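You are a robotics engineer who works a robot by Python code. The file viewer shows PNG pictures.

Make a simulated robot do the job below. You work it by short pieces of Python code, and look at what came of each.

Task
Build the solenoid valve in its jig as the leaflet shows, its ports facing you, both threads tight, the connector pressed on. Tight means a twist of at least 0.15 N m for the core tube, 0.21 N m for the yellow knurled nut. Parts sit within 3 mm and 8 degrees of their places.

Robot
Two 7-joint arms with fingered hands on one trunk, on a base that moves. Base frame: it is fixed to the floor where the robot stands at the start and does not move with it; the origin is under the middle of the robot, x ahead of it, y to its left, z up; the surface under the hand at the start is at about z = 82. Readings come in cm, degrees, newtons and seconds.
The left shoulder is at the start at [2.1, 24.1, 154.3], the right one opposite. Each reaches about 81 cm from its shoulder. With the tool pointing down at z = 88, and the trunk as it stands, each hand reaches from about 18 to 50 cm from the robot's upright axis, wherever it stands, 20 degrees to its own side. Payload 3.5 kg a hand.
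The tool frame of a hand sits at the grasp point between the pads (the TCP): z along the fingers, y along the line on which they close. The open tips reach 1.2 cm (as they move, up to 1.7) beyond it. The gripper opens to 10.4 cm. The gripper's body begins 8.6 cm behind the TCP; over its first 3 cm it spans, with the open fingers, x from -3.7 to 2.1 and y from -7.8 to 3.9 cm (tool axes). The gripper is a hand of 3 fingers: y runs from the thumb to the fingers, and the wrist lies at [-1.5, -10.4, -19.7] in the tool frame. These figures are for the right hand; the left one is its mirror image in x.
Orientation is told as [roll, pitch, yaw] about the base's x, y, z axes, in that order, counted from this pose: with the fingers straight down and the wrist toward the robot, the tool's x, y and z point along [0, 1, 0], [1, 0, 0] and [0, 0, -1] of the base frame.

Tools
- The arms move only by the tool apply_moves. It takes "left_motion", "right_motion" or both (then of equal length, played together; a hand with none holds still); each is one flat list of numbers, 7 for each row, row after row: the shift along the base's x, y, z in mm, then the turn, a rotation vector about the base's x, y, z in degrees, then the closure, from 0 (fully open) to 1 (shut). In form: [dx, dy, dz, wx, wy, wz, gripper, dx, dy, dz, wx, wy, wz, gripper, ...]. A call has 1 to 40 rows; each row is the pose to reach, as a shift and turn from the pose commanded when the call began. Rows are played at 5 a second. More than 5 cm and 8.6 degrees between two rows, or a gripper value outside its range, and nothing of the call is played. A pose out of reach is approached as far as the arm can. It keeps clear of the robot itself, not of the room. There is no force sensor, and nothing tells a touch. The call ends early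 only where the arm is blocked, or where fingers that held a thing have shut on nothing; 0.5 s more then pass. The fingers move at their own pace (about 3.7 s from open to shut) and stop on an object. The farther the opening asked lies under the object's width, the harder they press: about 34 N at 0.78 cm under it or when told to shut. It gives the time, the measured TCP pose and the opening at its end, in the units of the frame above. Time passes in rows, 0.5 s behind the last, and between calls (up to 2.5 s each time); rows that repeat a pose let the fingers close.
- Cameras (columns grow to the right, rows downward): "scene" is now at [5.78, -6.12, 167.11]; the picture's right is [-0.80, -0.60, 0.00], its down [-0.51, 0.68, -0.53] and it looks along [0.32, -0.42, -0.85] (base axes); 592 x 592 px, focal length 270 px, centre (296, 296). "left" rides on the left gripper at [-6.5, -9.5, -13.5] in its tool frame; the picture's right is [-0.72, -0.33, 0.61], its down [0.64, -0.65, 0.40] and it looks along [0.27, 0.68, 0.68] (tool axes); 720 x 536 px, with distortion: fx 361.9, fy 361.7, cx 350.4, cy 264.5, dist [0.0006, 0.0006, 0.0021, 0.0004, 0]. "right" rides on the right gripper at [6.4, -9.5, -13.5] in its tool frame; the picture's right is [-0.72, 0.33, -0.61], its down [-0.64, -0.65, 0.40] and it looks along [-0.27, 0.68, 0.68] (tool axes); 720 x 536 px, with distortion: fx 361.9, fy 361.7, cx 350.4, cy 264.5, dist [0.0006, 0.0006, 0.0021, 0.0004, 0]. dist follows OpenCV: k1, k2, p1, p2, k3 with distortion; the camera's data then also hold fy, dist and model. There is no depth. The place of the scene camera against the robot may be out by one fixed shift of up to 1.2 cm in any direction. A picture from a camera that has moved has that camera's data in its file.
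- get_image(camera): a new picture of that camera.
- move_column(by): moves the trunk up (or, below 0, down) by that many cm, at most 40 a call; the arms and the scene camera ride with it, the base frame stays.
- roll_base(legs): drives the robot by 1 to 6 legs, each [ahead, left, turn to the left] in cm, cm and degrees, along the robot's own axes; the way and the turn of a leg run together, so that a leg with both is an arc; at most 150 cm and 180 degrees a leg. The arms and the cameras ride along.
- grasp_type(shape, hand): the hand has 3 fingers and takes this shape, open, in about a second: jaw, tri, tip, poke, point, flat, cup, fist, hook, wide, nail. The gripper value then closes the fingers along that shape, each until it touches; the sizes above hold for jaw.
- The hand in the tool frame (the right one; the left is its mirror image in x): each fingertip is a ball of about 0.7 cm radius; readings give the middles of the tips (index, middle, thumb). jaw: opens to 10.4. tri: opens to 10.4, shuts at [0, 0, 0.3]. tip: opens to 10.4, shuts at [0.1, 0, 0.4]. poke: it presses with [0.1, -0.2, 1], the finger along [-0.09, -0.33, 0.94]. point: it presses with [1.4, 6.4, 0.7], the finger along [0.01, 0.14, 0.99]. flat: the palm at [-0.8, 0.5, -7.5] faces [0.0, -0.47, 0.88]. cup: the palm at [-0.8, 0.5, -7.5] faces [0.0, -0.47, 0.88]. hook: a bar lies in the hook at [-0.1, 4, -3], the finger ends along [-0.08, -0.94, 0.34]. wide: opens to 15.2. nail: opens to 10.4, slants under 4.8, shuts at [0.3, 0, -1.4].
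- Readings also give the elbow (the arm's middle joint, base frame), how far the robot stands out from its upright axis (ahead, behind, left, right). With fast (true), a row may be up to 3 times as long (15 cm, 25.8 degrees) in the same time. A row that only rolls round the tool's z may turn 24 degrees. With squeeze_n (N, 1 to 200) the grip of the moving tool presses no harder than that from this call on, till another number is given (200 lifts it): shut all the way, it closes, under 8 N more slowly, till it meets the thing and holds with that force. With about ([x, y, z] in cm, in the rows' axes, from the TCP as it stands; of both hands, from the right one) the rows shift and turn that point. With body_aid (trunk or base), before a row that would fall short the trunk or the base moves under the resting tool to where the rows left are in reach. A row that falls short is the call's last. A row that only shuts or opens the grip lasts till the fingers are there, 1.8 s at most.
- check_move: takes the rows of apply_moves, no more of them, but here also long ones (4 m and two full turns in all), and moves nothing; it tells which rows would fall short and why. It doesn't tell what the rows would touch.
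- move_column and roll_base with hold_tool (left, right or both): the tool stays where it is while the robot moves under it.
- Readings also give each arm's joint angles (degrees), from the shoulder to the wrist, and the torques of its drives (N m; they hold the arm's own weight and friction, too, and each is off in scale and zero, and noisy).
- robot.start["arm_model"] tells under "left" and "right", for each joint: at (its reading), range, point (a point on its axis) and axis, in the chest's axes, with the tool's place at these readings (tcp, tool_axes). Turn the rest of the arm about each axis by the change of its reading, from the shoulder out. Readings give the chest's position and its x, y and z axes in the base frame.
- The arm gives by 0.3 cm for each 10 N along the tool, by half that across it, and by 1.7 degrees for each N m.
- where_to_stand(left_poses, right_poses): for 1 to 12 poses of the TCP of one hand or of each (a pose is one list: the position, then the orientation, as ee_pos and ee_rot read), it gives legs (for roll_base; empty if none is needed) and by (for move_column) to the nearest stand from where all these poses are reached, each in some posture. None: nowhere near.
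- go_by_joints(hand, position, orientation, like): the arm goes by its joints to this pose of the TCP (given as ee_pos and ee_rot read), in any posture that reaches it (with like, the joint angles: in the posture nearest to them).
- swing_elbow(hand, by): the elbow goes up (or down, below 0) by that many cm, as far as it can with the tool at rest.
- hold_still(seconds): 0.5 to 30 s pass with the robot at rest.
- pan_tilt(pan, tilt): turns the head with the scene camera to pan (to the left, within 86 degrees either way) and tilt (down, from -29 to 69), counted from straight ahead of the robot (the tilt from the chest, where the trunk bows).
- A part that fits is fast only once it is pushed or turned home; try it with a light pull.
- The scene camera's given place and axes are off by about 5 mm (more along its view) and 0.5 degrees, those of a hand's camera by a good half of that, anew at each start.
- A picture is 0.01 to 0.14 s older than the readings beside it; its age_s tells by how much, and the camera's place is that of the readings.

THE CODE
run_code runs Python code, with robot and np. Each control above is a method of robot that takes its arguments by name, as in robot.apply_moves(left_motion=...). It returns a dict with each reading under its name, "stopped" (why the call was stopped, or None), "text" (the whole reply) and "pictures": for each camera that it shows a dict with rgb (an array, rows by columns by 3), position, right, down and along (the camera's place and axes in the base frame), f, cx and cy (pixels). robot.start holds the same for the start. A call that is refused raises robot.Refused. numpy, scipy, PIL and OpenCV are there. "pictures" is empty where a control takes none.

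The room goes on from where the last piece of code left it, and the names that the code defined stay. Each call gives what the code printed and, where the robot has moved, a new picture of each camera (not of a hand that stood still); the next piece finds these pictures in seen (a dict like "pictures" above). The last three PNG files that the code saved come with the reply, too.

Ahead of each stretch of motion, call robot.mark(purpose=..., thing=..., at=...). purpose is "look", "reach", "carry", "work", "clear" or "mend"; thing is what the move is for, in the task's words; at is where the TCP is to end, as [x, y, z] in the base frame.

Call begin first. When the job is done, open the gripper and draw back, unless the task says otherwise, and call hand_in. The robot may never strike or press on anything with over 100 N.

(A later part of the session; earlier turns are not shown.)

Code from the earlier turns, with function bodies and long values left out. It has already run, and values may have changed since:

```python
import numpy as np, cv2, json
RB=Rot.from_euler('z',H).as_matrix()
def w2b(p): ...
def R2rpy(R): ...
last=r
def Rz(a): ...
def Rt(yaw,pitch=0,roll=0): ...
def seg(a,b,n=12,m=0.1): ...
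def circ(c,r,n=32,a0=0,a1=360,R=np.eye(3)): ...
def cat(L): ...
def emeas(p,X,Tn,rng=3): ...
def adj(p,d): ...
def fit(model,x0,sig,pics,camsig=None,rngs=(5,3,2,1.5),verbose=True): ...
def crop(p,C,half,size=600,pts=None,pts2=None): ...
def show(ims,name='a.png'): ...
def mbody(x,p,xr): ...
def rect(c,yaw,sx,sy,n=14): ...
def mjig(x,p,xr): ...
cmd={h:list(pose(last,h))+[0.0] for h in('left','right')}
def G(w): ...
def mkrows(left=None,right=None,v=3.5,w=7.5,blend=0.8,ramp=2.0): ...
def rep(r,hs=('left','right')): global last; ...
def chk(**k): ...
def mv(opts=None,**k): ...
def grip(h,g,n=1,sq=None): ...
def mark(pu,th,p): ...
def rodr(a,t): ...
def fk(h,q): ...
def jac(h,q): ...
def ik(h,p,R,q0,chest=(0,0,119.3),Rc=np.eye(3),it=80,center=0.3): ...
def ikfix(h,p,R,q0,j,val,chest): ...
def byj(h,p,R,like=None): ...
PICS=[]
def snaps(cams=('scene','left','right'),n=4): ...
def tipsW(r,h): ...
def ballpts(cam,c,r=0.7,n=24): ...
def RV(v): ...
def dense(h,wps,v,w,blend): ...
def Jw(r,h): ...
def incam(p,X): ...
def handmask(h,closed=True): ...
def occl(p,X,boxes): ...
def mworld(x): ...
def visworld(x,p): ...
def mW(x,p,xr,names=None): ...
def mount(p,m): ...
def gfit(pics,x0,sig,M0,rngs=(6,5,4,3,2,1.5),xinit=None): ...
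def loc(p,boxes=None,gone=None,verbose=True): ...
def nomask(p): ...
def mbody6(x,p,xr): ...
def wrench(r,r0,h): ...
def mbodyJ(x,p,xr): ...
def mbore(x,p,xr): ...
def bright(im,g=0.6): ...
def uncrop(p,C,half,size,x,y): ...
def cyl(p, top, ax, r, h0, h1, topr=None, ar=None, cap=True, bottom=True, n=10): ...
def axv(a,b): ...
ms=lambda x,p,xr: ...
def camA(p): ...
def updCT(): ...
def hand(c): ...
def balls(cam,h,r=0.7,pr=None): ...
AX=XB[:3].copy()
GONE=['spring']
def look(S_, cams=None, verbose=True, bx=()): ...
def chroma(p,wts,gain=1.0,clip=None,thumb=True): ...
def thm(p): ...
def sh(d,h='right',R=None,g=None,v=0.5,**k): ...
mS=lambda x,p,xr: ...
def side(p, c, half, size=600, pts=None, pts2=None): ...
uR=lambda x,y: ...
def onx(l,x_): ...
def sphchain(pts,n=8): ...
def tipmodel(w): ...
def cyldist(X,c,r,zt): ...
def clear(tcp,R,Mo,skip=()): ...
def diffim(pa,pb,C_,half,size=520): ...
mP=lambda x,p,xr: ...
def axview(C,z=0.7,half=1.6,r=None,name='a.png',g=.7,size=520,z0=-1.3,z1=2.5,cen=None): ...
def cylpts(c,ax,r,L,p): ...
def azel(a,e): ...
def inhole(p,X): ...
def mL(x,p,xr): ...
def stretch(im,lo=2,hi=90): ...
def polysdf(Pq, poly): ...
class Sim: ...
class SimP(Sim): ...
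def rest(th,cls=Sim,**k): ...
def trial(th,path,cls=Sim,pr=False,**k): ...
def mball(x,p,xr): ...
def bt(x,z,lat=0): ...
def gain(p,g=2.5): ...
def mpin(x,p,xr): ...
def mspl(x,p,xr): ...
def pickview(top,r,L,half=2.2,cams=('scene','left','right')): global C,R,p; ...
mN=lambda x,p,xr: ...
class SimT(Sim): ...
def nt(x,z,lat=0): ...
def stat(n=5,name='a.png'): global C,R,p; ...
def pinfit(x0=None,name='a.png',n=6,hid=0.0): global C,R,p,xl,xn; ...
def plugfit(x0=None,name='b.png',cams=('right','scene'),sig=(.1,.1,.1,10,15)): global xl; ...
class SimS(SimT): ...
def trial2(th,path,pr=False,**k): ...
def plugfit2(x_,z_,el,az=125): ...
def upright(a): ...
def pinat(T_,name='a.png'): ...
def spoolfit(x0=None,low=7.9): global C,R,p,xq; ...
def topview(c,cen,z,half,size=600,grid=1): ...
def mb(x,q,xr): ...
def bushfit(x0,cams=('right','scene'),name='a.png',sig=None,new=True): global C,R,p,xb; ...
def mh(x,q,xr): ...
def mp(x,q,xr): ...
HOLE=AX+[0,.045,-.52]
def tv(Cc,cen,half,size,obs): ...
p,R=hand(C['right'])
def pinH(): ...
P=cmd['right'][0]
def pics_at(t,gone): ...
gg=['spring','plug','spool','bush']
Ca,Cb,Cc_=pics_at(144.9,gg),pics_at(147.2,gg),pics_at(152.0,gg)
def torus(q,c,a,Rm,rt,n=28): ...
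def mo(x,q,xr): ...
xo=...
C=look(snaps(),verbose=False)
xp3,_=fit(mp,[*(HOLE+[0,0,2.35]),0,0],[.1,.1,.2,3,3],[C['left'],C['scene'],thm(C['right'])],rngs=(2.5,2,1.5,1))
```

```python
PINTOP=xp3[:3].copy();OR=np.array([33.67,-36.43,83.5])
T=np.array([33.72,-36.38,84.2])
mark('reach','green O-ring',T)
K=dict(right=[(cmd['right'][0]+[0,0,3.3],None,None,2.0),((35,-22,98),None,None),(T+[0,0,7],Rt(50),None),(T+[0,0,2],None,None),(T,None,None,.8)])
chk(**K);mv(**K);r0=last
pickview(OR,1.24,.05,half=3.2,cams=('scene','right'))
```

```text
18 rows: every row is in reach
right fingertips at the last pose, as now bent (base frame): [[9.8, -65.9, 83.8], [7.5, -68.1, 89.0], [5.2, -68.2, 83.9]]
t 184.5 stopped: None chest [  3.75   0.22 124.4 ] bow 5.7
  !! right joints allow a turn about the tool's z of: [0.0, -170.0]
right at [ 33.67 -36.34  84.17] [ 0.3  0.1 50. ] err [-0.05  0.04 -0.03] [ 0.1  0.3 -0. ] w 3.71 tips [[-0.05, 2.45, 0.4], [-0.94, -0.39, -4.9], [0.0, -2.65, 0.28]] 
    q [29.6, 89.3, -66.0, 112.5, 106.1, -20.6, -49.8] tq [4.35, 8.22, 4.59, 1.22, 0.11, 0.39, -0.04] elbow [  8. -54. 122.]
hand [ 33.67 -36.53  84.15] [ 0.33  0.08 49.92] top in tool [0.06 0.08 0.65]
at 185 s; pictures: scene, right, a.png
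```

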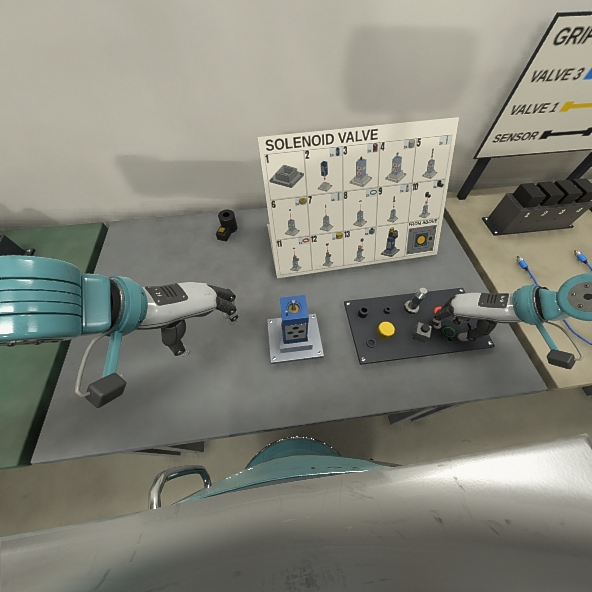

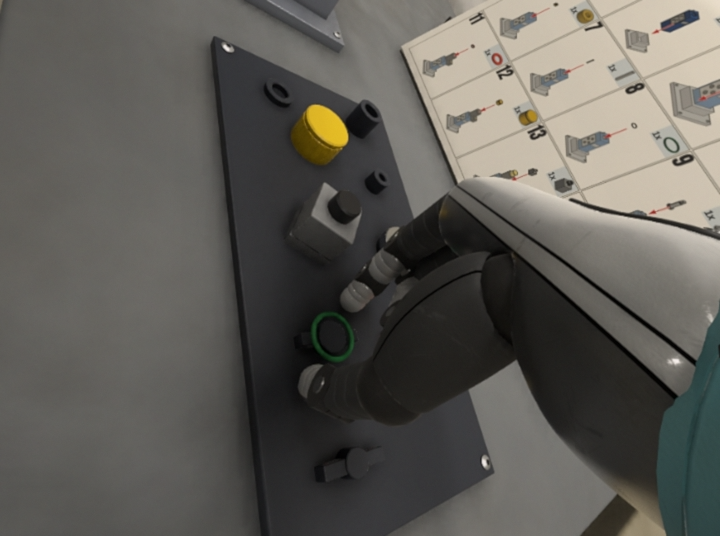

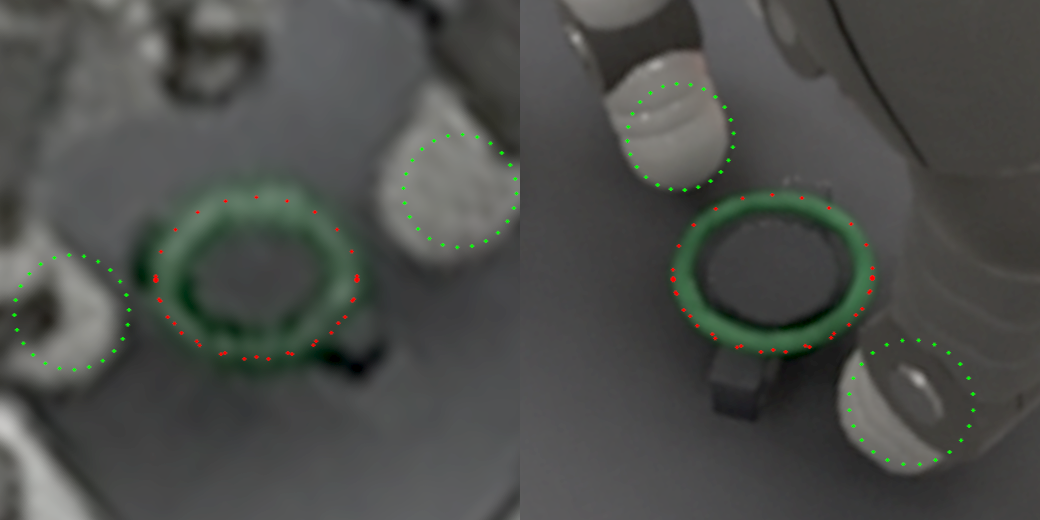

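```python
def shgrip(d,g,sq=None,h='right',n=2):
    P=cmd[h][0]+np.array(d,float);d=np.array(d,float)@RB.T*10
    r=robot.apply_moves(**{h+'_motion':[*d,0,0,0,float(cmd[h][2])]*n+[*d,0,0,0,float(g)]},**({'squeeze_n':sq} if sq else {}));cmd[h][0]=P;cmd[h][2]=g;rep(r,[h]);return r
shgrip((-.02,.03,-.2),1.,4);GONE.append('oring');print(wrench(last,r0,'right'))
def ringfit(x0,cams=('right','scene'),name='a.png',sig=None,new=True,half=2.4):
    global C,p,R,xr_
    if new: C=look(snaps(n=6),verbose=False);p,R=hand(C['right'])
    def geo(x): a=R@RV([x[3],x[4],0])@[0,0,-1.];return p+R@x[:3],a
    def m(x,q,xr):
        P,T=torus(q,*geo(x),1.132,.1);Pr=torus(q,*geo(xr),1.132,.1)[0]
        ok=np.ones(len(P),bool)
        for b,rr in zip((p+np.array(last['right_fingertips'])@R.T)[[0,2]],(.75,1.0)):
            d=Pr-q['position'];d/=np.linalg.norm(d,axis=1)[:,None]
            for u in (0,.7,1.4): ok&=np.linalg.norm(np.cross(b+[0,0,u]-q['position'],d),axis=1)>rr
        return P[ok],T[ok]
    xr_,_=fit(m,x0,sig or [.2,.2,.2,8,12],[C[k] for k in cams],rngs=(2.5,2,1.5,1))
    t,a=geo(xr_);print('centre',t,'axis',np.degrees(a[:2]),'-AX',t-AX)
    show([bright(side(C[k],t,half,520,m(xr_,C[k],xr_)[0],circ(AX,1.31)[0]),.6) for k in cams],name);return t,a
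t,a=ringfit([.05,0,.45,0,0])
```

```text
t 186.5 stopped: None chest [  3.75   0.22 124.4 ] bow 5.7
  !! right joints allow a turn about the tool's z of: [0.0, -180.0]
right at [ 33.74 -36.46  83.93] [ 0.3  0.1 50. ] err [ 0.04 -0.11 -0.07] [ 0.1  0.3 -0. ] w 2.07 tips [[-0.04, 1.53, 0.41], [-0.79, -0.41, -5.34], [0.07, -1.92, 0.29]] 
    q [29.5, 89.0, -66.1, 112.3, 106.0, -20.4, -50.0] tq [4.52, 8.27, 4.52, 1.32, 0.14, 0.35, -0.12] elbow [  9. -54. 121.]
[0.1 0.1 0.1]
x [0.043, -0.016, 0.438, 0.324, -1.633] sd [0.027, 0.037, 0.053, 1.927, 1.616]
  cam 0 [ 0.  0.  0.  0. -0. -0.] inl 22/24 rms 0.26
  cam 1 [-0.  0. -0.  0.  0. -0.] inl 28/35 rms 0.28
centre [ 33.62 -36.53  83.53] axis [-0.74  1.15] -AX [ -3.69 -32.77 -11.84]
at 187 s; pictures: scene, right, a.png
```

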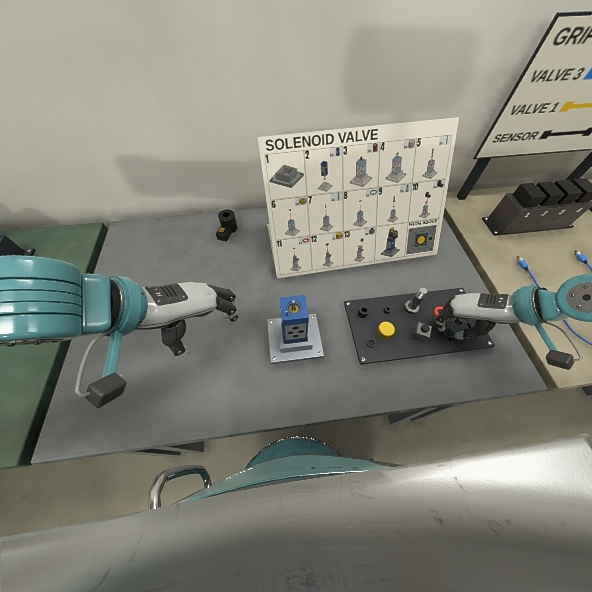

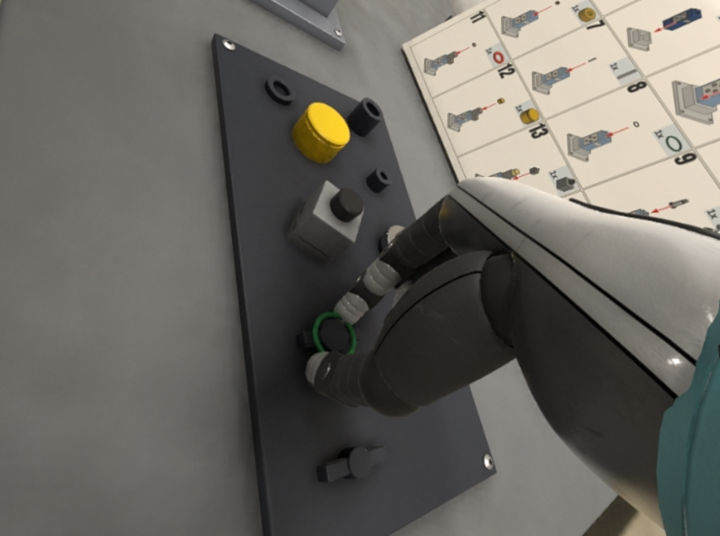

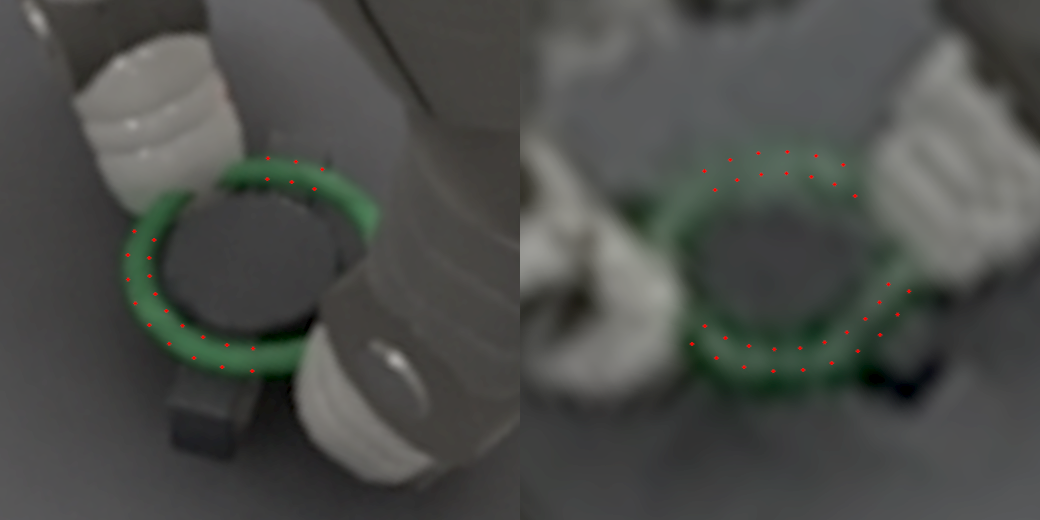

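```python
T=AX-Rt(45)@[.04,0,.44]+[.17,.05,.0]
mark('carry','green O-ring',T+[0,0,1])
P=cmd['right'][0]
K=dict(right=[(P+[0,0,1.5],None,None,.8),(P+[0,.5,8],None,None),((36.5,-14,100.5),Rt(45),None),(T+[0,0,4.8],Rt(45),None),(T+[0,0,2.5],None,None,1.0)],v=3.2)
mv(**K);r0=last
t,a=ringfit(xr_,cams=('right','scene','left'),half=3)
```

```text
t 190.7 stopped: None chest [  3.67   0.12 124.5 ] bow 5.7
  !! right joints allow a turn about the tool's z of: [40.0, -220.0]
right at [37.47 -3.84 98.42] [ 0.3  0.  45.1] err [-0.05 -0.1   0.11] [0.2 0.2 0.1] w 1.86 tips [[-0.04, 1.53, 0.41], [-0.74, -0.39, -5.49], [0.07, -1.92, 0.29]] 
    q [57.1, 34.1, -63.8, 132.9, 43.6, -83.4, 39.0] tq [8.9, 0.01, 4.78, 2.2, -0.38, 0.67, -0.11] elbow [ 28. -38. 109.]
x [0.072, -0.083, 0.408, -0.568, -0.379] sd [0.017, 0.016, 0.014, 0.779, 0.532]
  cam 0 [ 0. -0.  0. -0. -0. -0.] inl 23/23 rms 0.32
  cam 1 [-0.  0. -0.  0.  0.  0.] inl 24/32 rms 0.28
  cam 2 [ 0.  0. -0.  0.  0.  0.] inl 32/34 rms 0.17
centre [37.29 -3.81 97.88] axis [-0.4  -0.11] -AX [-0.03 -0.05  2.51]
at 191 s; pictures: scene, right, a.png
```

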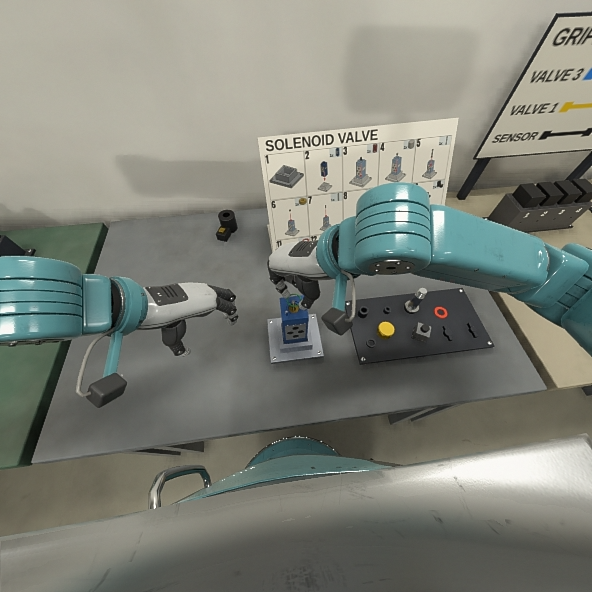

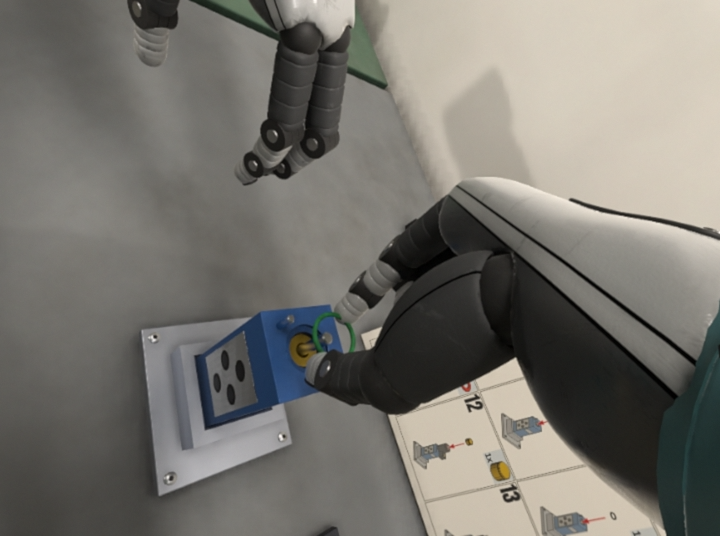

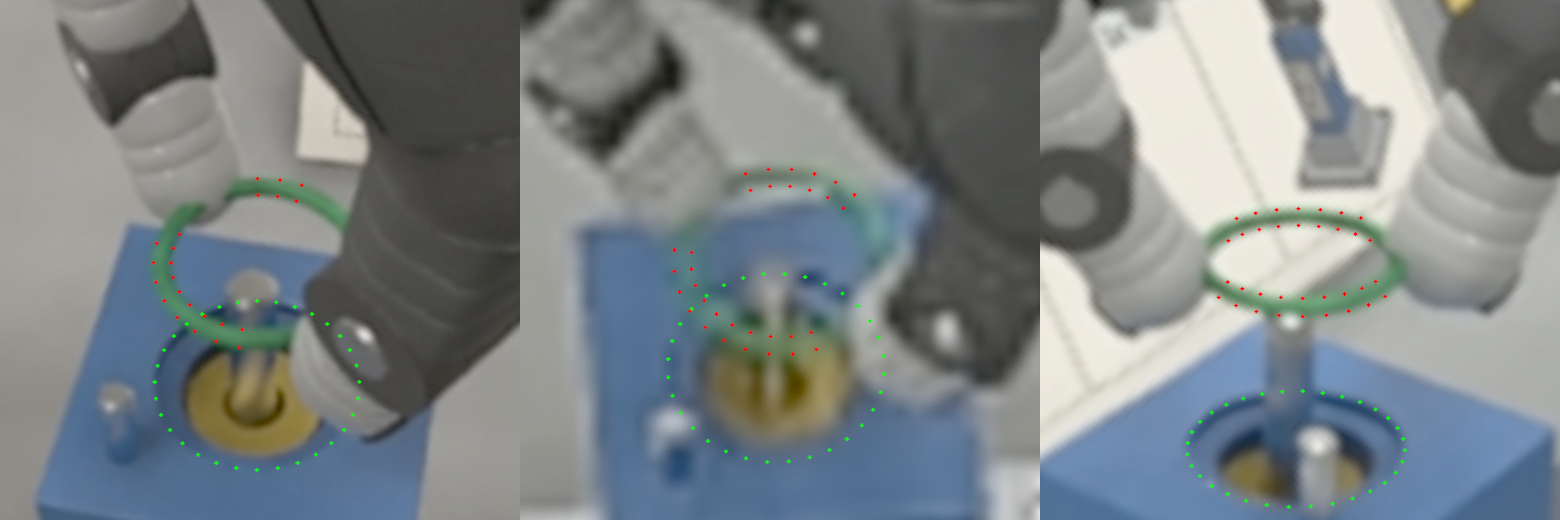

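```python
sh((.03,.06,-1.62),v=.5);print(wrench(last,r0,'right'))
t,a=ringfit(xr_,cams=('right','scene','left'),half=3)
```

```text
t 192.0 stopped: None chest [  3.65   0.12 124.5 ] bow 5.7
  !! right joints allow a turn about the tool's z of: [110.0, -220.0]
right at [37.64 -3.76 96.7 ] [ 0.3 -0.1 45.1] err [ 0.09 -0.08  0.01] [0.3 0.1 0.1] w 1.94 tips [[-0.04, 1.53, 0.41], [-0.74, -0.39, -5.49], [0.07, -1.92, 0.29]] 
    q [55.1, 34.4, -65.0, 131.9, 41.1, -81.3, 38.4] tq [8.09, -0.39, 3.94, 1.56, -0.27, 0.4, -0.17] elbow [ 27. -38. 108.]
[-0.3 -0.1  3.1]
x [0.104, -0.061, 0.371, 0.129, 1.257] sd [0.014, 0.017, 0.017, 0.956, 0.667]
  cam 0 [ 0. -0.  0.  0. -0. -0.] inl 21/24 rms 0.26
  cam 1 [ 0. -0.  0. -0. -0.  0.] inl 28/32 rms 0.14
  cam 2 [-0. -0. -0.  0.  0. -0.] inl 29/33 rms 0.32
centre [37.32 -3.69 96.36] axis [ 1.24 -0.86] -AX [0.   0.07 0.99]
at 192 s; pictures: scene, right, a.png
```

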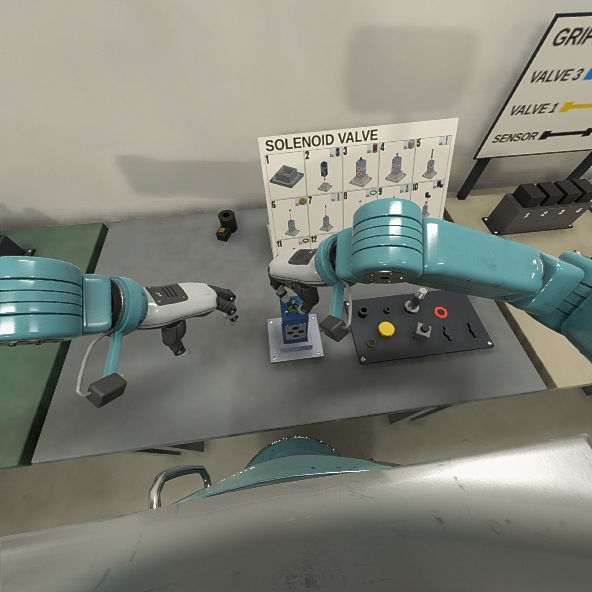

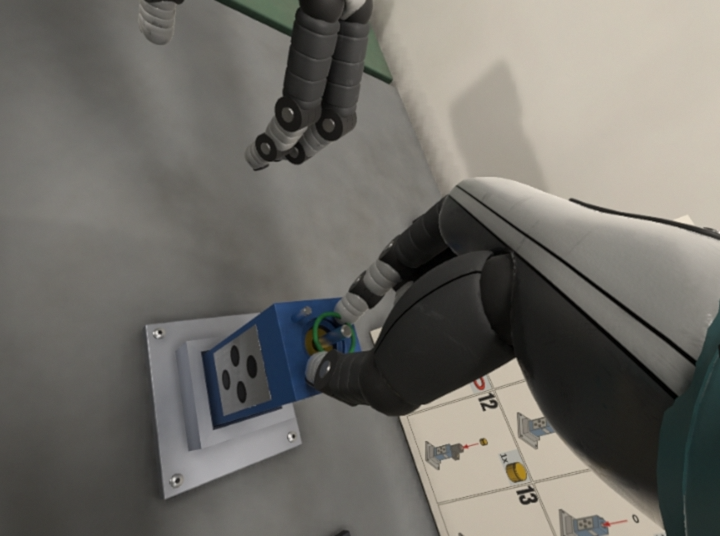

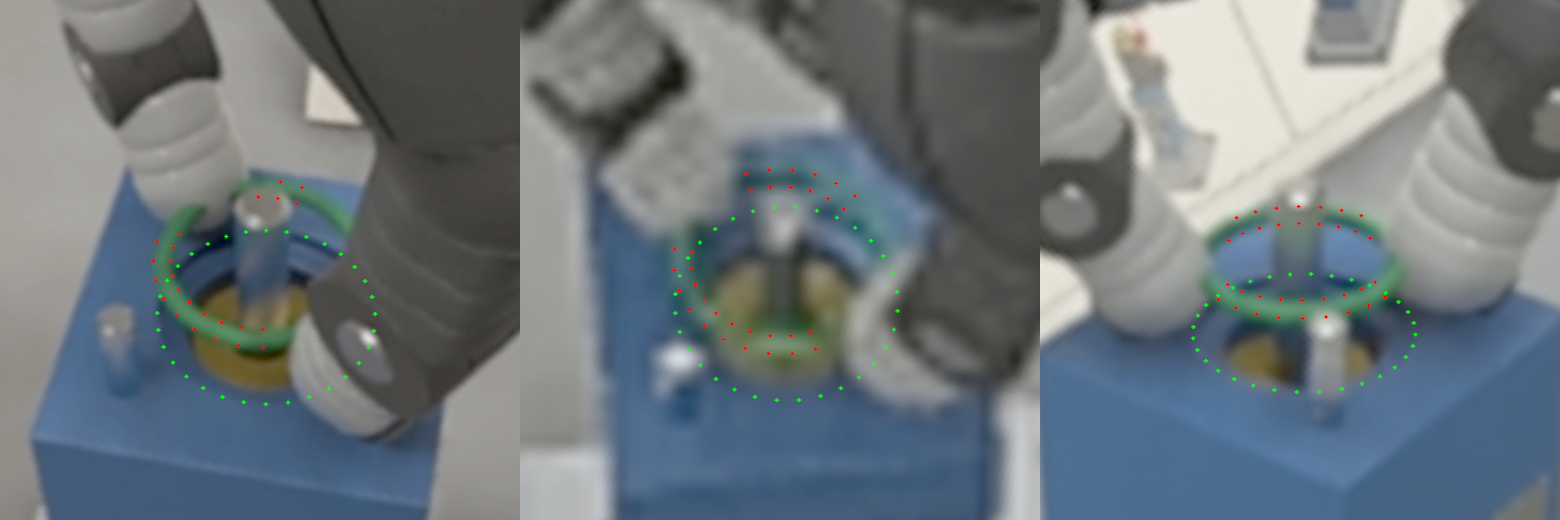

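```python
shgrip((-.02,-.08,.03),G(3.6),n=3)
C=look(snaps(n=6),verbose=False)
xo2,_=fit(mo,[*(AX+[0,0,-.05]),0,0,1.132,.1],[.15,.15,.15,5,5,.001,.001],[C['left'],thm(C['right']),C['scene']],rngs=(2.5,2,1.5,1));print(xo2[:3]-AX)
show([bright(side(C[k],AX+[0,0,.3],2.2,520),.7) for k in C])
```

```text
t 194.1 stopped: None chest [  3.64   0.12 124.5 ] bow 5.7
  !! right joints allow a turn about the tool's z of: [110.0, -220.0]
right at [37.59 -3.76 96.93] [ 0.3  0.  45.1] err [0.06 0.   0.21] [0.2 0.2 0.1] w 3.72 tips [[0.03, 2.56, 0.48], [-0.94, -0.38, -4.97], [0.02, -2.39, 0.31]] 
    q [55.1, 34.6, -65.0, 131.9, 41.1, -81.2, 38.3] tq [8.33, -0.33, 3.92, 1.71, -0.13, 0.25, -0.12] elbow [ 27. -39. 108.]
x [37.315, -3.711, 95.394, -1.443, -2.317, 1.132, 0.1] sd [0.018, 0.015, 0.018, 0.914, 0.918, 0.001, 0.001]
  cam 0 [-0. -0. -0.  0.  0. -0.] inl 43/56 rms 0.32
  cam 1 [-0. -0. -0. -0.  0.  0.] inl 22/56 rms 0.36
  cam 2 [ 0. -0.  0. -0. -0. -0.] inl 40/56 rms 0.41
[-0.    0.05  0.03]
at 194 s; pictures: scene, right, a.png
```

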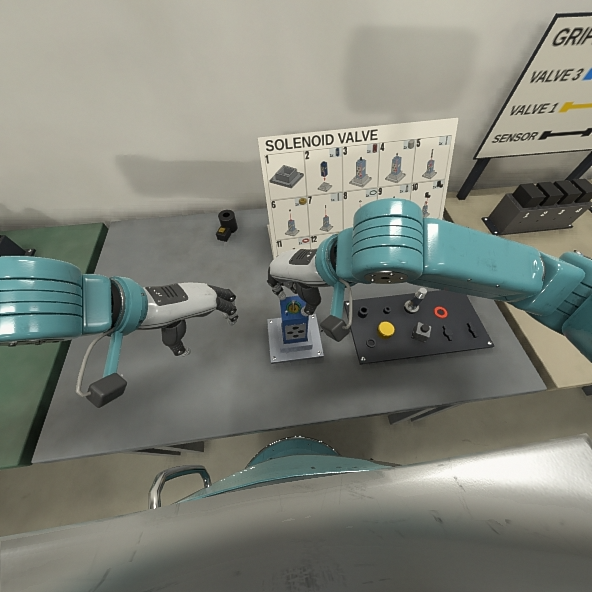

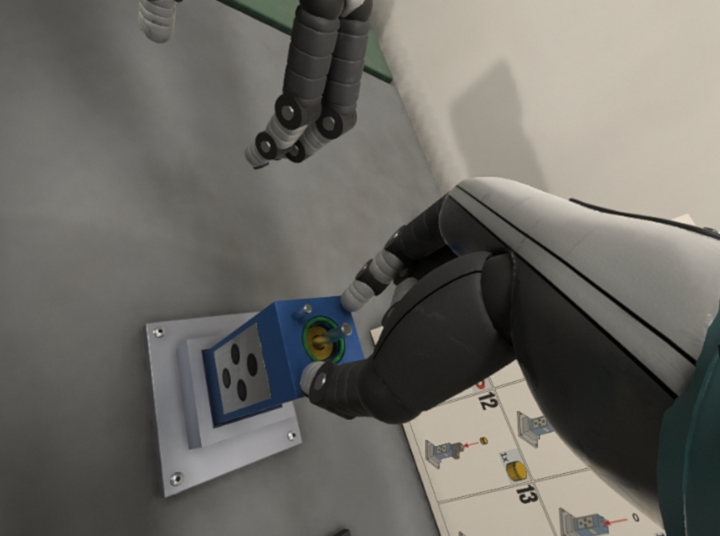

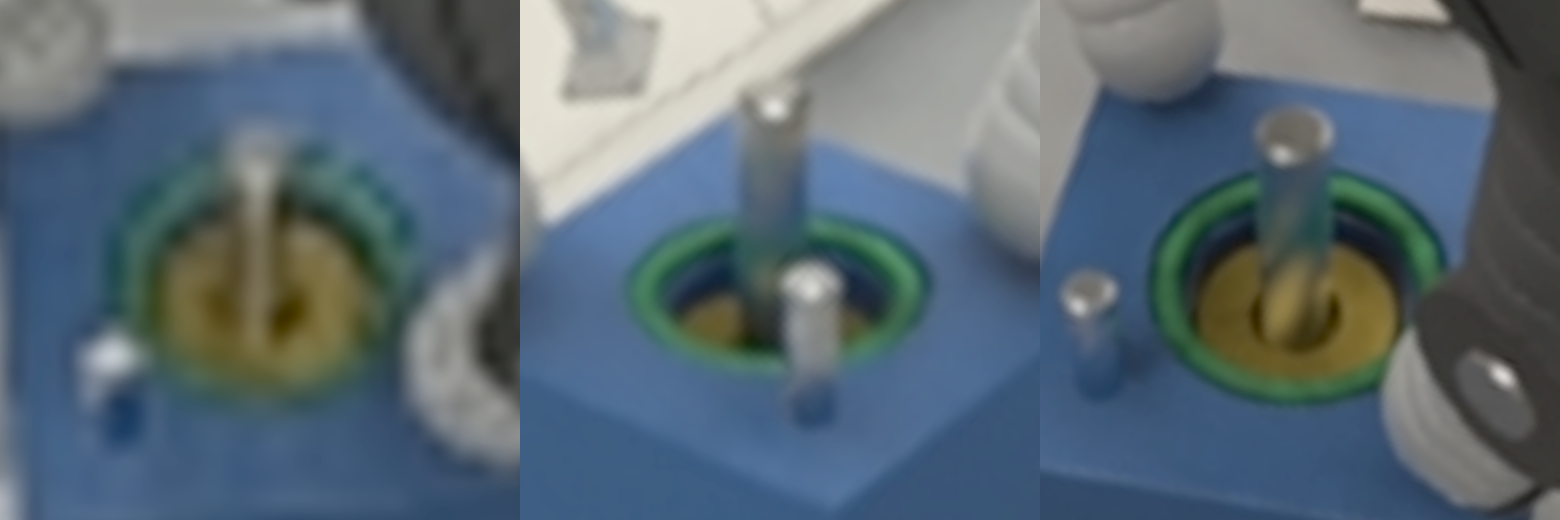

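```python
Cd=pics_at(168.6,gg+['pin']);Ce=pics_at(172.0,gg+['pin'])
CO=np.array([40.71,-30.85,90.08])
def ticks(c,z0,z1,st=1): return np.array([[c[0],c[1],z] for z in np.arange(z0,z1+.01,st)])
show([bright(side(c_,CO+[0,0,-3.8],4.5,520,ticks(CO,83,90)),.55) for c_ in (Ca['right'],Cd['right'],C['left'])],'a.png')
show([bright(side(c_,CO+[0,0,-6.5],2.0,520,ticks(CO,82.5,85,.5)),.5) for c_ in (Ca['right'],Cd['right'],C['left'])],'b.png')
show([bright(crop(Ca['right'],(595,140),30,520),1),bright(crop(Ca['right'],(645,155),30,520),1),bright(crop(Ca['right'],(440,125),45,520),1)],'c.png')
```

```text
at 194 s; pictures: a.png, b.png, c.png
```

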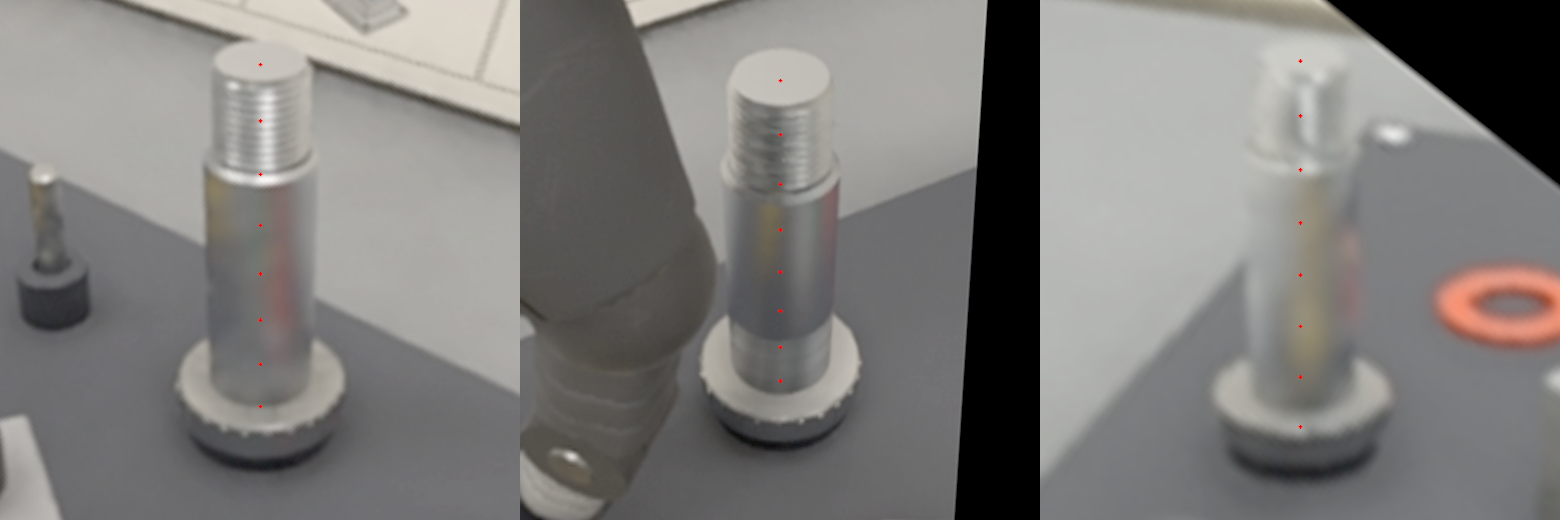

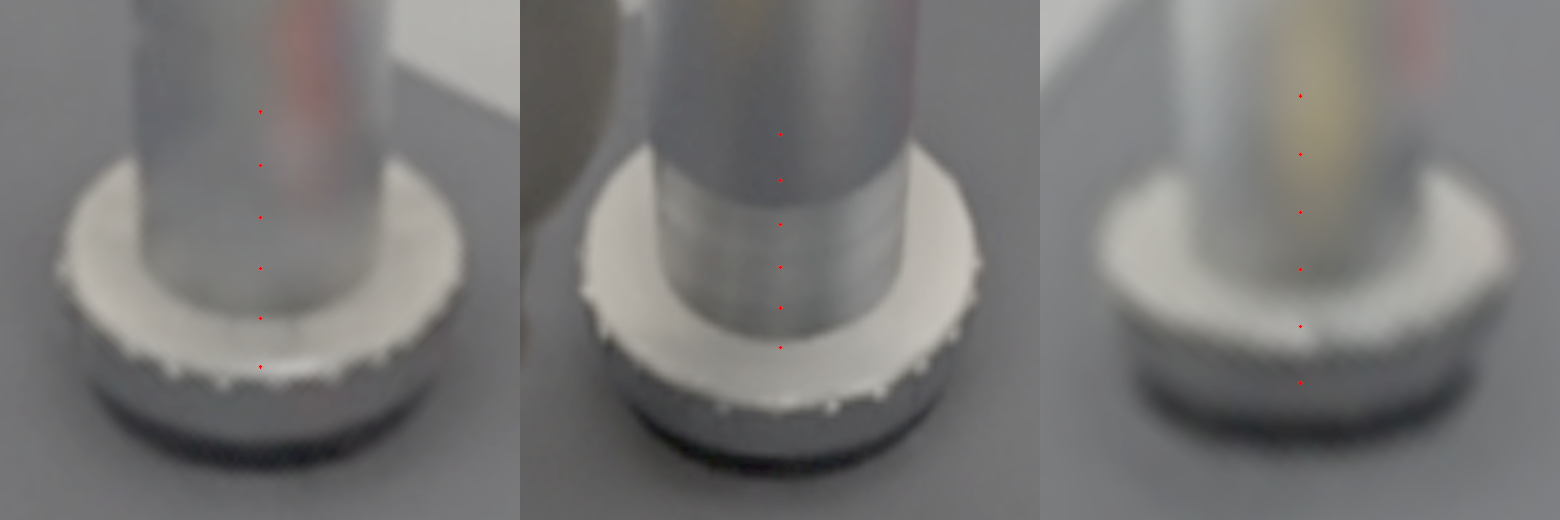

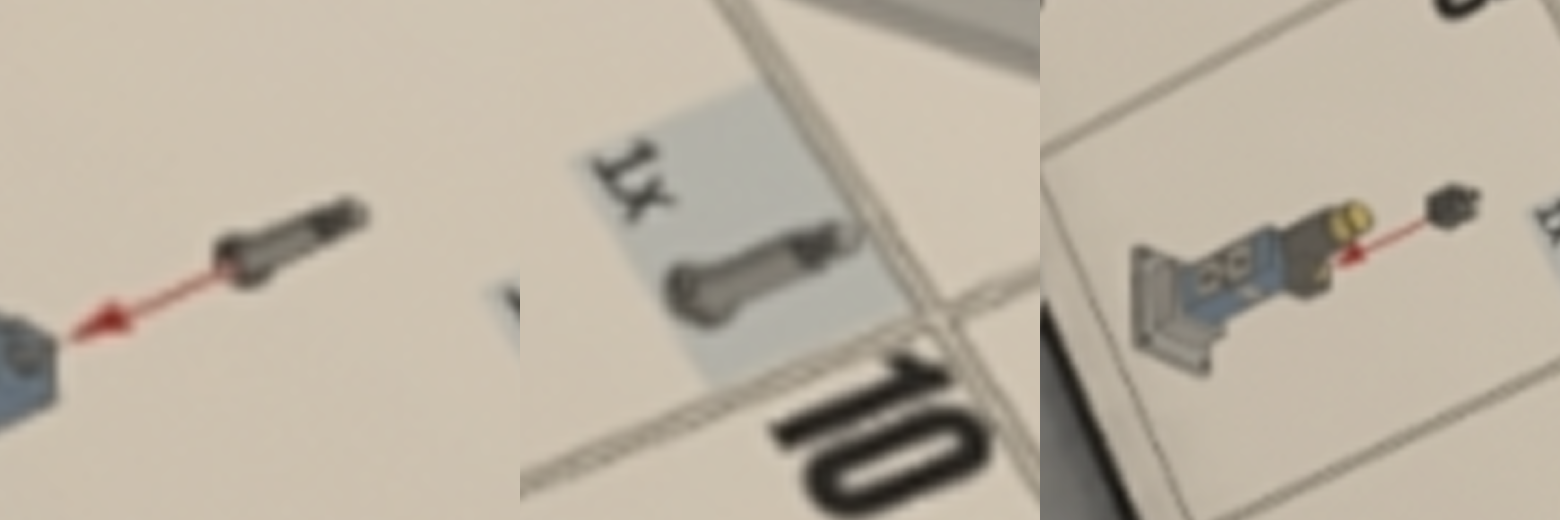

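```python
def coremodel(q,t,a,d,parts='tsf'):
    rt,rs,hs,hf,rf,tf=d;L=[]
    if 't' in parts:L.append(cyl(q,t,a,rt,0,hs-.2,bottom=False,n=5))
    if 's' in parts:L.append(cyl(q,t,a,rs,hs,hf,cap=False,bottom=False,n=14))
    if 'f' in parts:
        L.append(cyl(q,t,a,rf,hf,hf+tf,cap=False,n=2))
        e=q['position']-t;e-=a*(e@a);e/=np.linalg.norm(e);Rr=np.stack([e,np.cross(a,e),a],1);L.append(circ(t-hf*a,rf,26,-135,135,R=Rr))
    return cat(L)
def mc(x,q,xr): return coremodel(q,x[:3],axv(x[3],x[4]),x[5:])
xc,_=fit(mc,[*CO,0,0,.72,.93,1.68,6.38,1.52,.6],[.1,.1,.1,1,1,.05,.05,.01,.1,.05,.1],[Ca['right'],Cd['right'],Ce['right'],C['left'],C['scene']],rngs=(2.5,2,1.5,1))
CD=xc[5:].copy();CO=xc[:3].copy()
show([bright(side(c_,CO+[0,0,-3.8],4.5,520,mc(xc,c_,0)[0]),.55) for c_ in (Ca['right'],Cd['right'],C['left'])],'a.png')
q=np.array(last['right_joint angles']);Rc=np.array([w2b(np.array(v))-w2b(np.zeros(3)) for v in last['chest axes']]).T;ch=w2b(last['chest position'])
for z in (99.5,):
  for ys in (range(45,270,20),range(45,-80,-20)):
    qq=q.copy()
    for y in ys:
        qq,e,el=ik('right',[AX[0],AX[1],z],Rt(y),qq,chest=ch,Rc=Rc);print(y,qq,e,el)
```

```text
x [40.697, -30.852, 90.087, -0.04, -0.177, 0.721, 0.945, 1.68, 6.38, 1.506, 0.621] sd [0.011, 0.007, 0.009, 0.089, 0.139, 0.005, 0.004, 0.01, 0.016, 0.005, 0.017]
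  cam 0 [-0.  0.  0.  0.  0.  0.] inl 84/100 rms 0.21
  cam 1 [-0.  0.  0.  0.  0.  0.] inl 84/100 rms 0.26
  cam 2 [-0. -0. -0. -0.  0. -0.] inl 85/100 rms 0.21
  cam 3 [ 0.  0.  0. -0. -0.  0.] inl 82/100 rms 0.31
  cam 4 [-0.  0. -0.  0.  0. -0.] inl 95/100 rms 0.28
45 [ 77.  38. -82. 134.  48. -73.  52.] 0.0 [ 30. -40. 116.]
65 [ 74.  40. -77. 128.  63. -64.  22.] 0.0 [ 29. -41. 116.]
85 [ 72.  39. -73. 120.  80. -63.  -8.] 0.0 [ 29. -41. 115.]
105 [ 73.  35. -72. 111.  95. -69. -35.] 0.0 [ 30. -39. 115.]
125 [ 76.  30. -75. 102. 105. -77. -57.] 0.0 [ 32. -36. 116.]
145 [ 81.  24. -80.  93. 113. -86. -77.] 0.0 [ 34. -33. 118.]
165 [ 87.  17. -87.  86. 118. -93. -95.] 0.0 [ 35. -30. 120.]
185 [  91.   11.  -94.   81.  121. -100. -112.] 0.0 [ 36. -27. 122.]
205 [  96.    5. -100.   80.  120. -105. -129.] 0.0 [ 36. -24. 124.]
225 [  99.    1. -104.   82.  117. -107. -144.] 0.0 [ 36. -22. 125.]
245 [ 102.   -1. -107.   87.  111. -108. -159.] 0.0 [ 36. -20. 127.]
265 [ 106.   -3. -110.   94.  105. -106. -172.] 0.0 [ 36. -20. 129.]
45 [ 77.  38. -82. 134.  48. -73.  52.] 0.0 [ 30. -40. 116.]
25 [ 87.  32. -94. 136.  42. -83.  82.] 0.0 [ 33. -37. 120.]
5 [  98.   22. -104.  134.   48.  -92.  110.] 0.0 [ 35. -32. 125.]
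-15 [ 106.   12. -109.  129.   60.  -96.  134.] 0.0 [ 36. -27. 129.]
-35 [ 111.    4. -112.  121.   74.  -97.  152.] 0.0 [ 35. -23. 131.]
-55 [ 115.   -2. -116.  112.   90.  -95.  165.] 0.0 [ 35. -20. 133.]
-75 [ 121.   -9. -122.  103.  107.  -89.  172.] 0.5 [ 33. -17. 135.]
at 194 s; pictures: a.png
```

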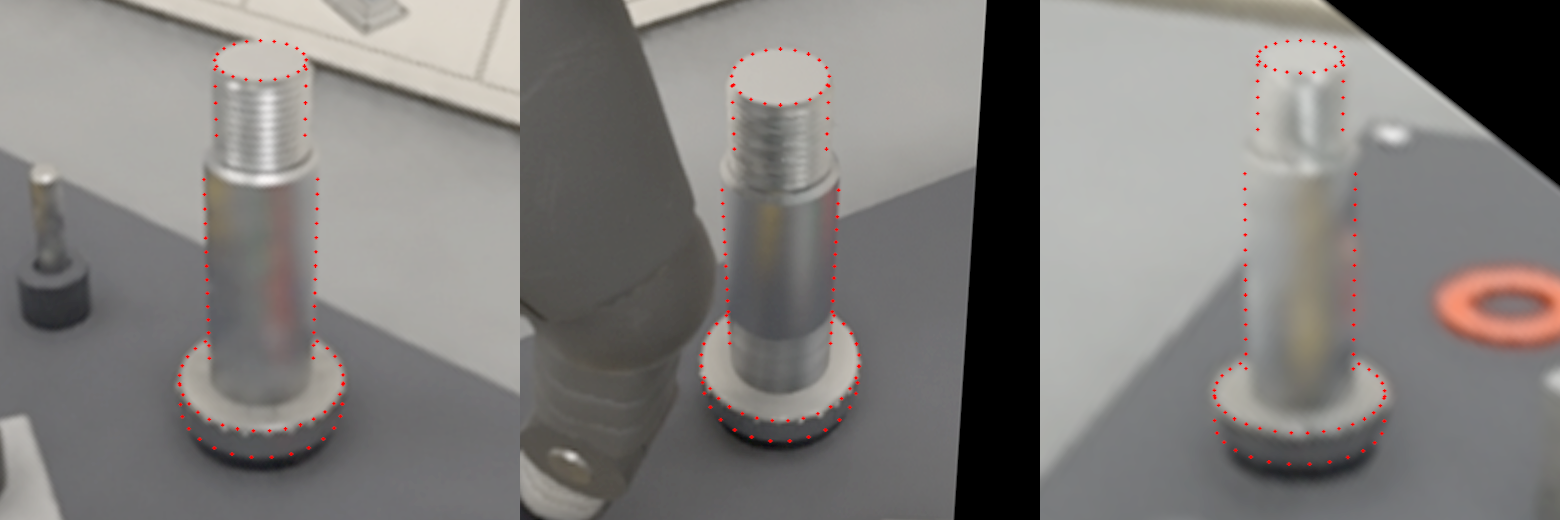

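```python
T=np.array([40.78,-30.75,87.25])
mark('clear','green O-ring',cmd['right'][0]+[0,0,3]);mark('reach','core tube',T)
mv(right=[(cmd['right'][0]+[0,0,3.4],None,G(4.6),2.0),((39.5,-17,99),Rt(58),G(7.5)),(T+[0,0,5.6],Rt(70),G(10))])
rep(robot.grasp_type(shape='tri',hand='right'),['right']);cmd['right'][2]=0
mv(right=[(T+[0,0,1.5],None,G(4.2)),(T,None,G(3.6),1.0)]);r0=last
pickview(CO,.945,6.4,half=4)
```

```text
t 197.5 stopped: None chest [  3.72   0.17 124.37] bow 5.7
  !! right joints allow a turn about the tool's z of: [180.0, -160.0]
right at [ 40.73 -30.82  92.81] [ 0.2 -0.2 70.1] err [-0.05 -0.07 -0.04] [0.3 0.1 0.1] w 9.77 tips [[0.01, 5.61, 0.26], [-0.86, -0.37, -4.73], [0.01, -5.66, 0.22]] 
    q [43.0, 75.4, -51.4, 107.9, 103.5, -55.0, -51.5] tq [7.46, 6.19, 5.67, 1.05, 0.31, 0.32, -0.11] elbow [ 13. -52. 118.]
t 198.4 stopped: None chest [  3.72   0.17 124.37] bow 5.7
right at [ 40.71 -30.81  92.8 ] [ 0.2 -0.1 70.1] err [-0.07 -0.06 -0.05] [0.2 0.2 0.1] w 9.59 tips [[0.85, 5.86, 0.24], [-0.95, 5.31, 0.42], [0.11, -5.9, 0.17]] 
    q [43.0, 75.5, -51.4, 108.0, 103.4, -55.0, -51.3] tq [7.26, 6.63, 5.84, 1.33, 0.4, 0.42, -0.11] elbow [ 13. -52. 118.]
t 202.0 stopped: None chest [  3.72   0.17 124.37] bow 5.7
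  !! right joints allow a turn about the tool's z of: [180.0, -150.0]
right at [ 40.76 -30.88  87.25] [ 0.1 -0.1 70.1] err [-0.02 -0.13 -0.  ] [0.1 0.1 0.1] w 3.81 tips [[0.86, 3.07, 0.36], [-0.9, 2.41, 0.41], [0.08, -2.45, 0.35]] 
    q [38.3, 71.3, -53.5, 102.5, 101.3, -50.3, -56.5] tq [6.77, 7.32, 5.54, 1.82, 0.37, 0.43, -0.07] elbow [ 14. -52. 115.]
hand [ 40.75 -30.86  87.25] [ 0.13 -0.05 70.07] top in tool [ 0.05 -0.01 -2.84]
at 202 s; pictures: scene, right, a.png
```

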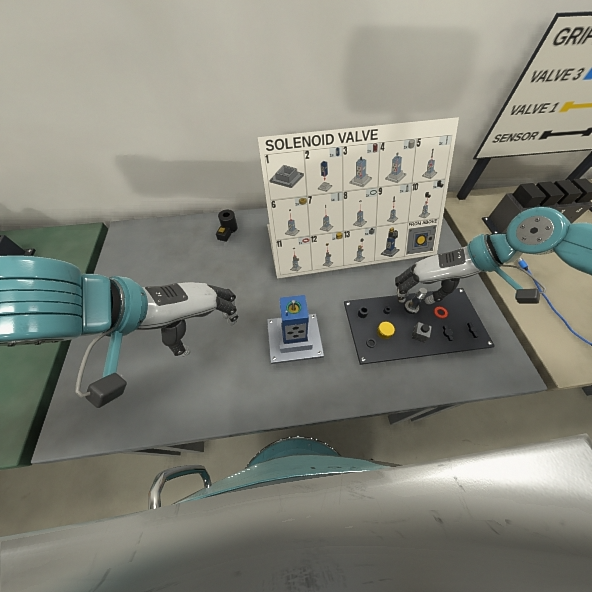

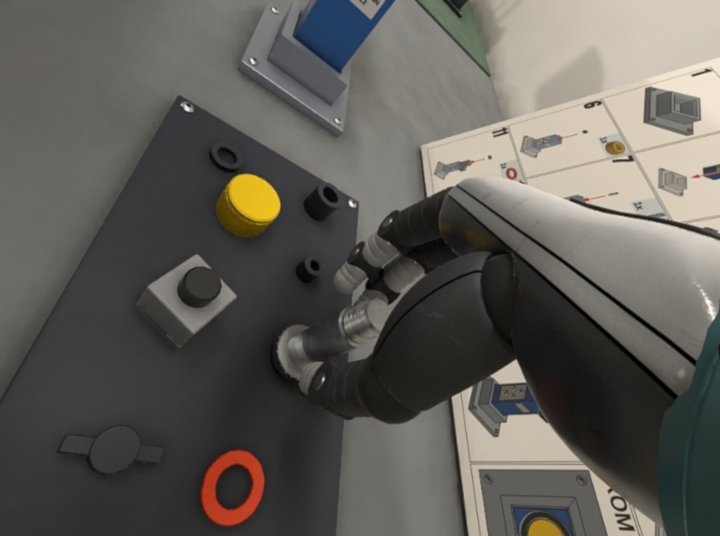

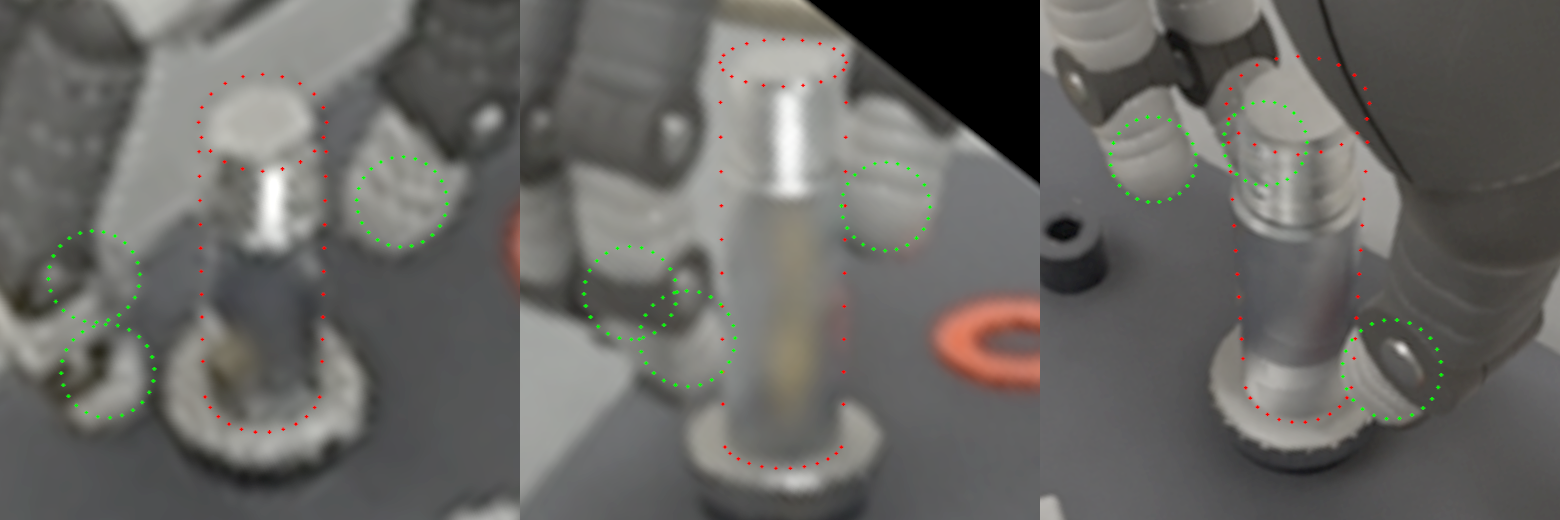

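```python
grip('right',1.,sq=20);GONE.append('core');print(wrench(last,r0,'right'))
def occl(q,Pr,pr=None,h='right',rad=(.8,.8,1.0),ups=(0,.7,1.4,2.1,2.8)):
    p_,R_=pr or (p,R);ok=np.ones(len(Pr),bool)
    d=Pr-q['position'];D=np.linalg.norm(d,axis=1);d=d/D[:,None]
    for b,rr,sg in zip(np.array(last[h+'_fingertips']),rad,(1,1,-1)):
        for u in ups:
            B=p_+R_@(b+[0,sg*.45*u,-u])-q['position']
            ok&=~((np.linalg.norm(np.cross(B,d),axis=1)<rr+.06*u)&(d@B<D+.8))
    return ok
def corefit(x0=None,cams=('right','scene','left'),name='a.png',new=True,half=4.6,sig=None):
    global C,p,R,xk
    if new: C=look(snaps(n=6),verbose=False);p,R=hand(C['right'])
    def geo(x): a=R@RV([x[3],x[4],0])@[0,0,-1.];return p+R@[x[0],x[1],.4]+a*x[2],a
    def m(x,q,xr):
        P,T=coremodel(q,*geo(x),CD);ok=occl(q,coremodel(q,*geo(xr),CD)[0]);return P[ok],T[ok]
    xk,_=fit(m,xk if x0 is None else x0,sig or [.2,.2,.2,4,4],[C[k] for k in cams],rngs=(4,3,2,1.5,1),verbose=False)
    t,a=geo(xk);print('in tool',xk,'hand-AX',p-AX,R2rpy(R),'| top-AX',t-AX,'axis',np.degrees(a[:2]),'bottom-AX',t-7.5*a-AX,'F',wrench(last,r0,'right'))
    show([bright(side(C[k],t-4.2*a,half,520,m(xk,C[k],xk)[0],seg(AX,AX+[0,0,9],20)[0]),.6) for k in cams],name);return t,a
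t,a=corefit([0,0,3.24,0,0]);print(t-CO)
```

```text
t 203.8 stopped: None chest [  3.73   0.16 124.37] bow 5.7
  !! right joints allow a turn about the tool's z of: [180.0, -150.0]
right at [ 40.75 -30.93  87.23] [ 0.1  0.  70.2] err [-0.03 -0.18 -0.02] [0.  0.1 0.2] w 0.85 tips [[0.94, 1.29, 0.28], [-0.83, 1.0, 0.46], [-0.02, -1.34, 0.31]] 
    q [38.3, 71.3, -53.5, 102.5, 101.3, -50.3, -56.5] tq [7.16, 6.17, 5.52, 1.89, 0.48, 0.46, -0.06] elbow [ 14. -52. 115.]
[-0.2 -1.1  0.7]
Traceback (most recent call last):
  File "code9", line 40, in fit
    ms=[emeas(adj(p,z[nx+6*i:nx+6*i+6]),*model(xr,p,xr),rng) for i,p in enumerate(pics)]
                                         ~~~~~^^^^^^^^^
  File "code34", line 14, in <lambda>
    _,c=fit(lambda x,pp,xr:cat([mW(W,q,W),mbodyJ(XB,q,XB),mbodyJ(XB,q,XB)]),[],[],[q],[(.1,.08)],rngs=(5,3,2,1.5),verbose=verbose)
                                ~~^^^^^^^
  File "code25", line 18, in mW
    p['v']=occl(p,X,[([xr[0]-w,xr[1]-w,xr[3]],[xr[0]+w,xr[1]+w,xr[6]+0.05])]+p.get('boxes',[]))&((X-p['position'])@p['along']>8)
           ~~~~^^^^^^^^^^^^^^^^^^^^^^^^^^^^^^^^^^^^^^^^^^^^^^^^^^^^^^^^^^^^^^^^^^^^^^^^^^^^^^^^
  File "code123", line 7, in occl
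    B=p_+R_@(b+[0,sg*.45*u,-u])-q['position']
      ~~^~~~~~~~~~~~~~~~~~~~~~~
ValueError: operands could not be broadcast together with shapes (2,3) (2,)
at 204 s; pictures: scene, right
```

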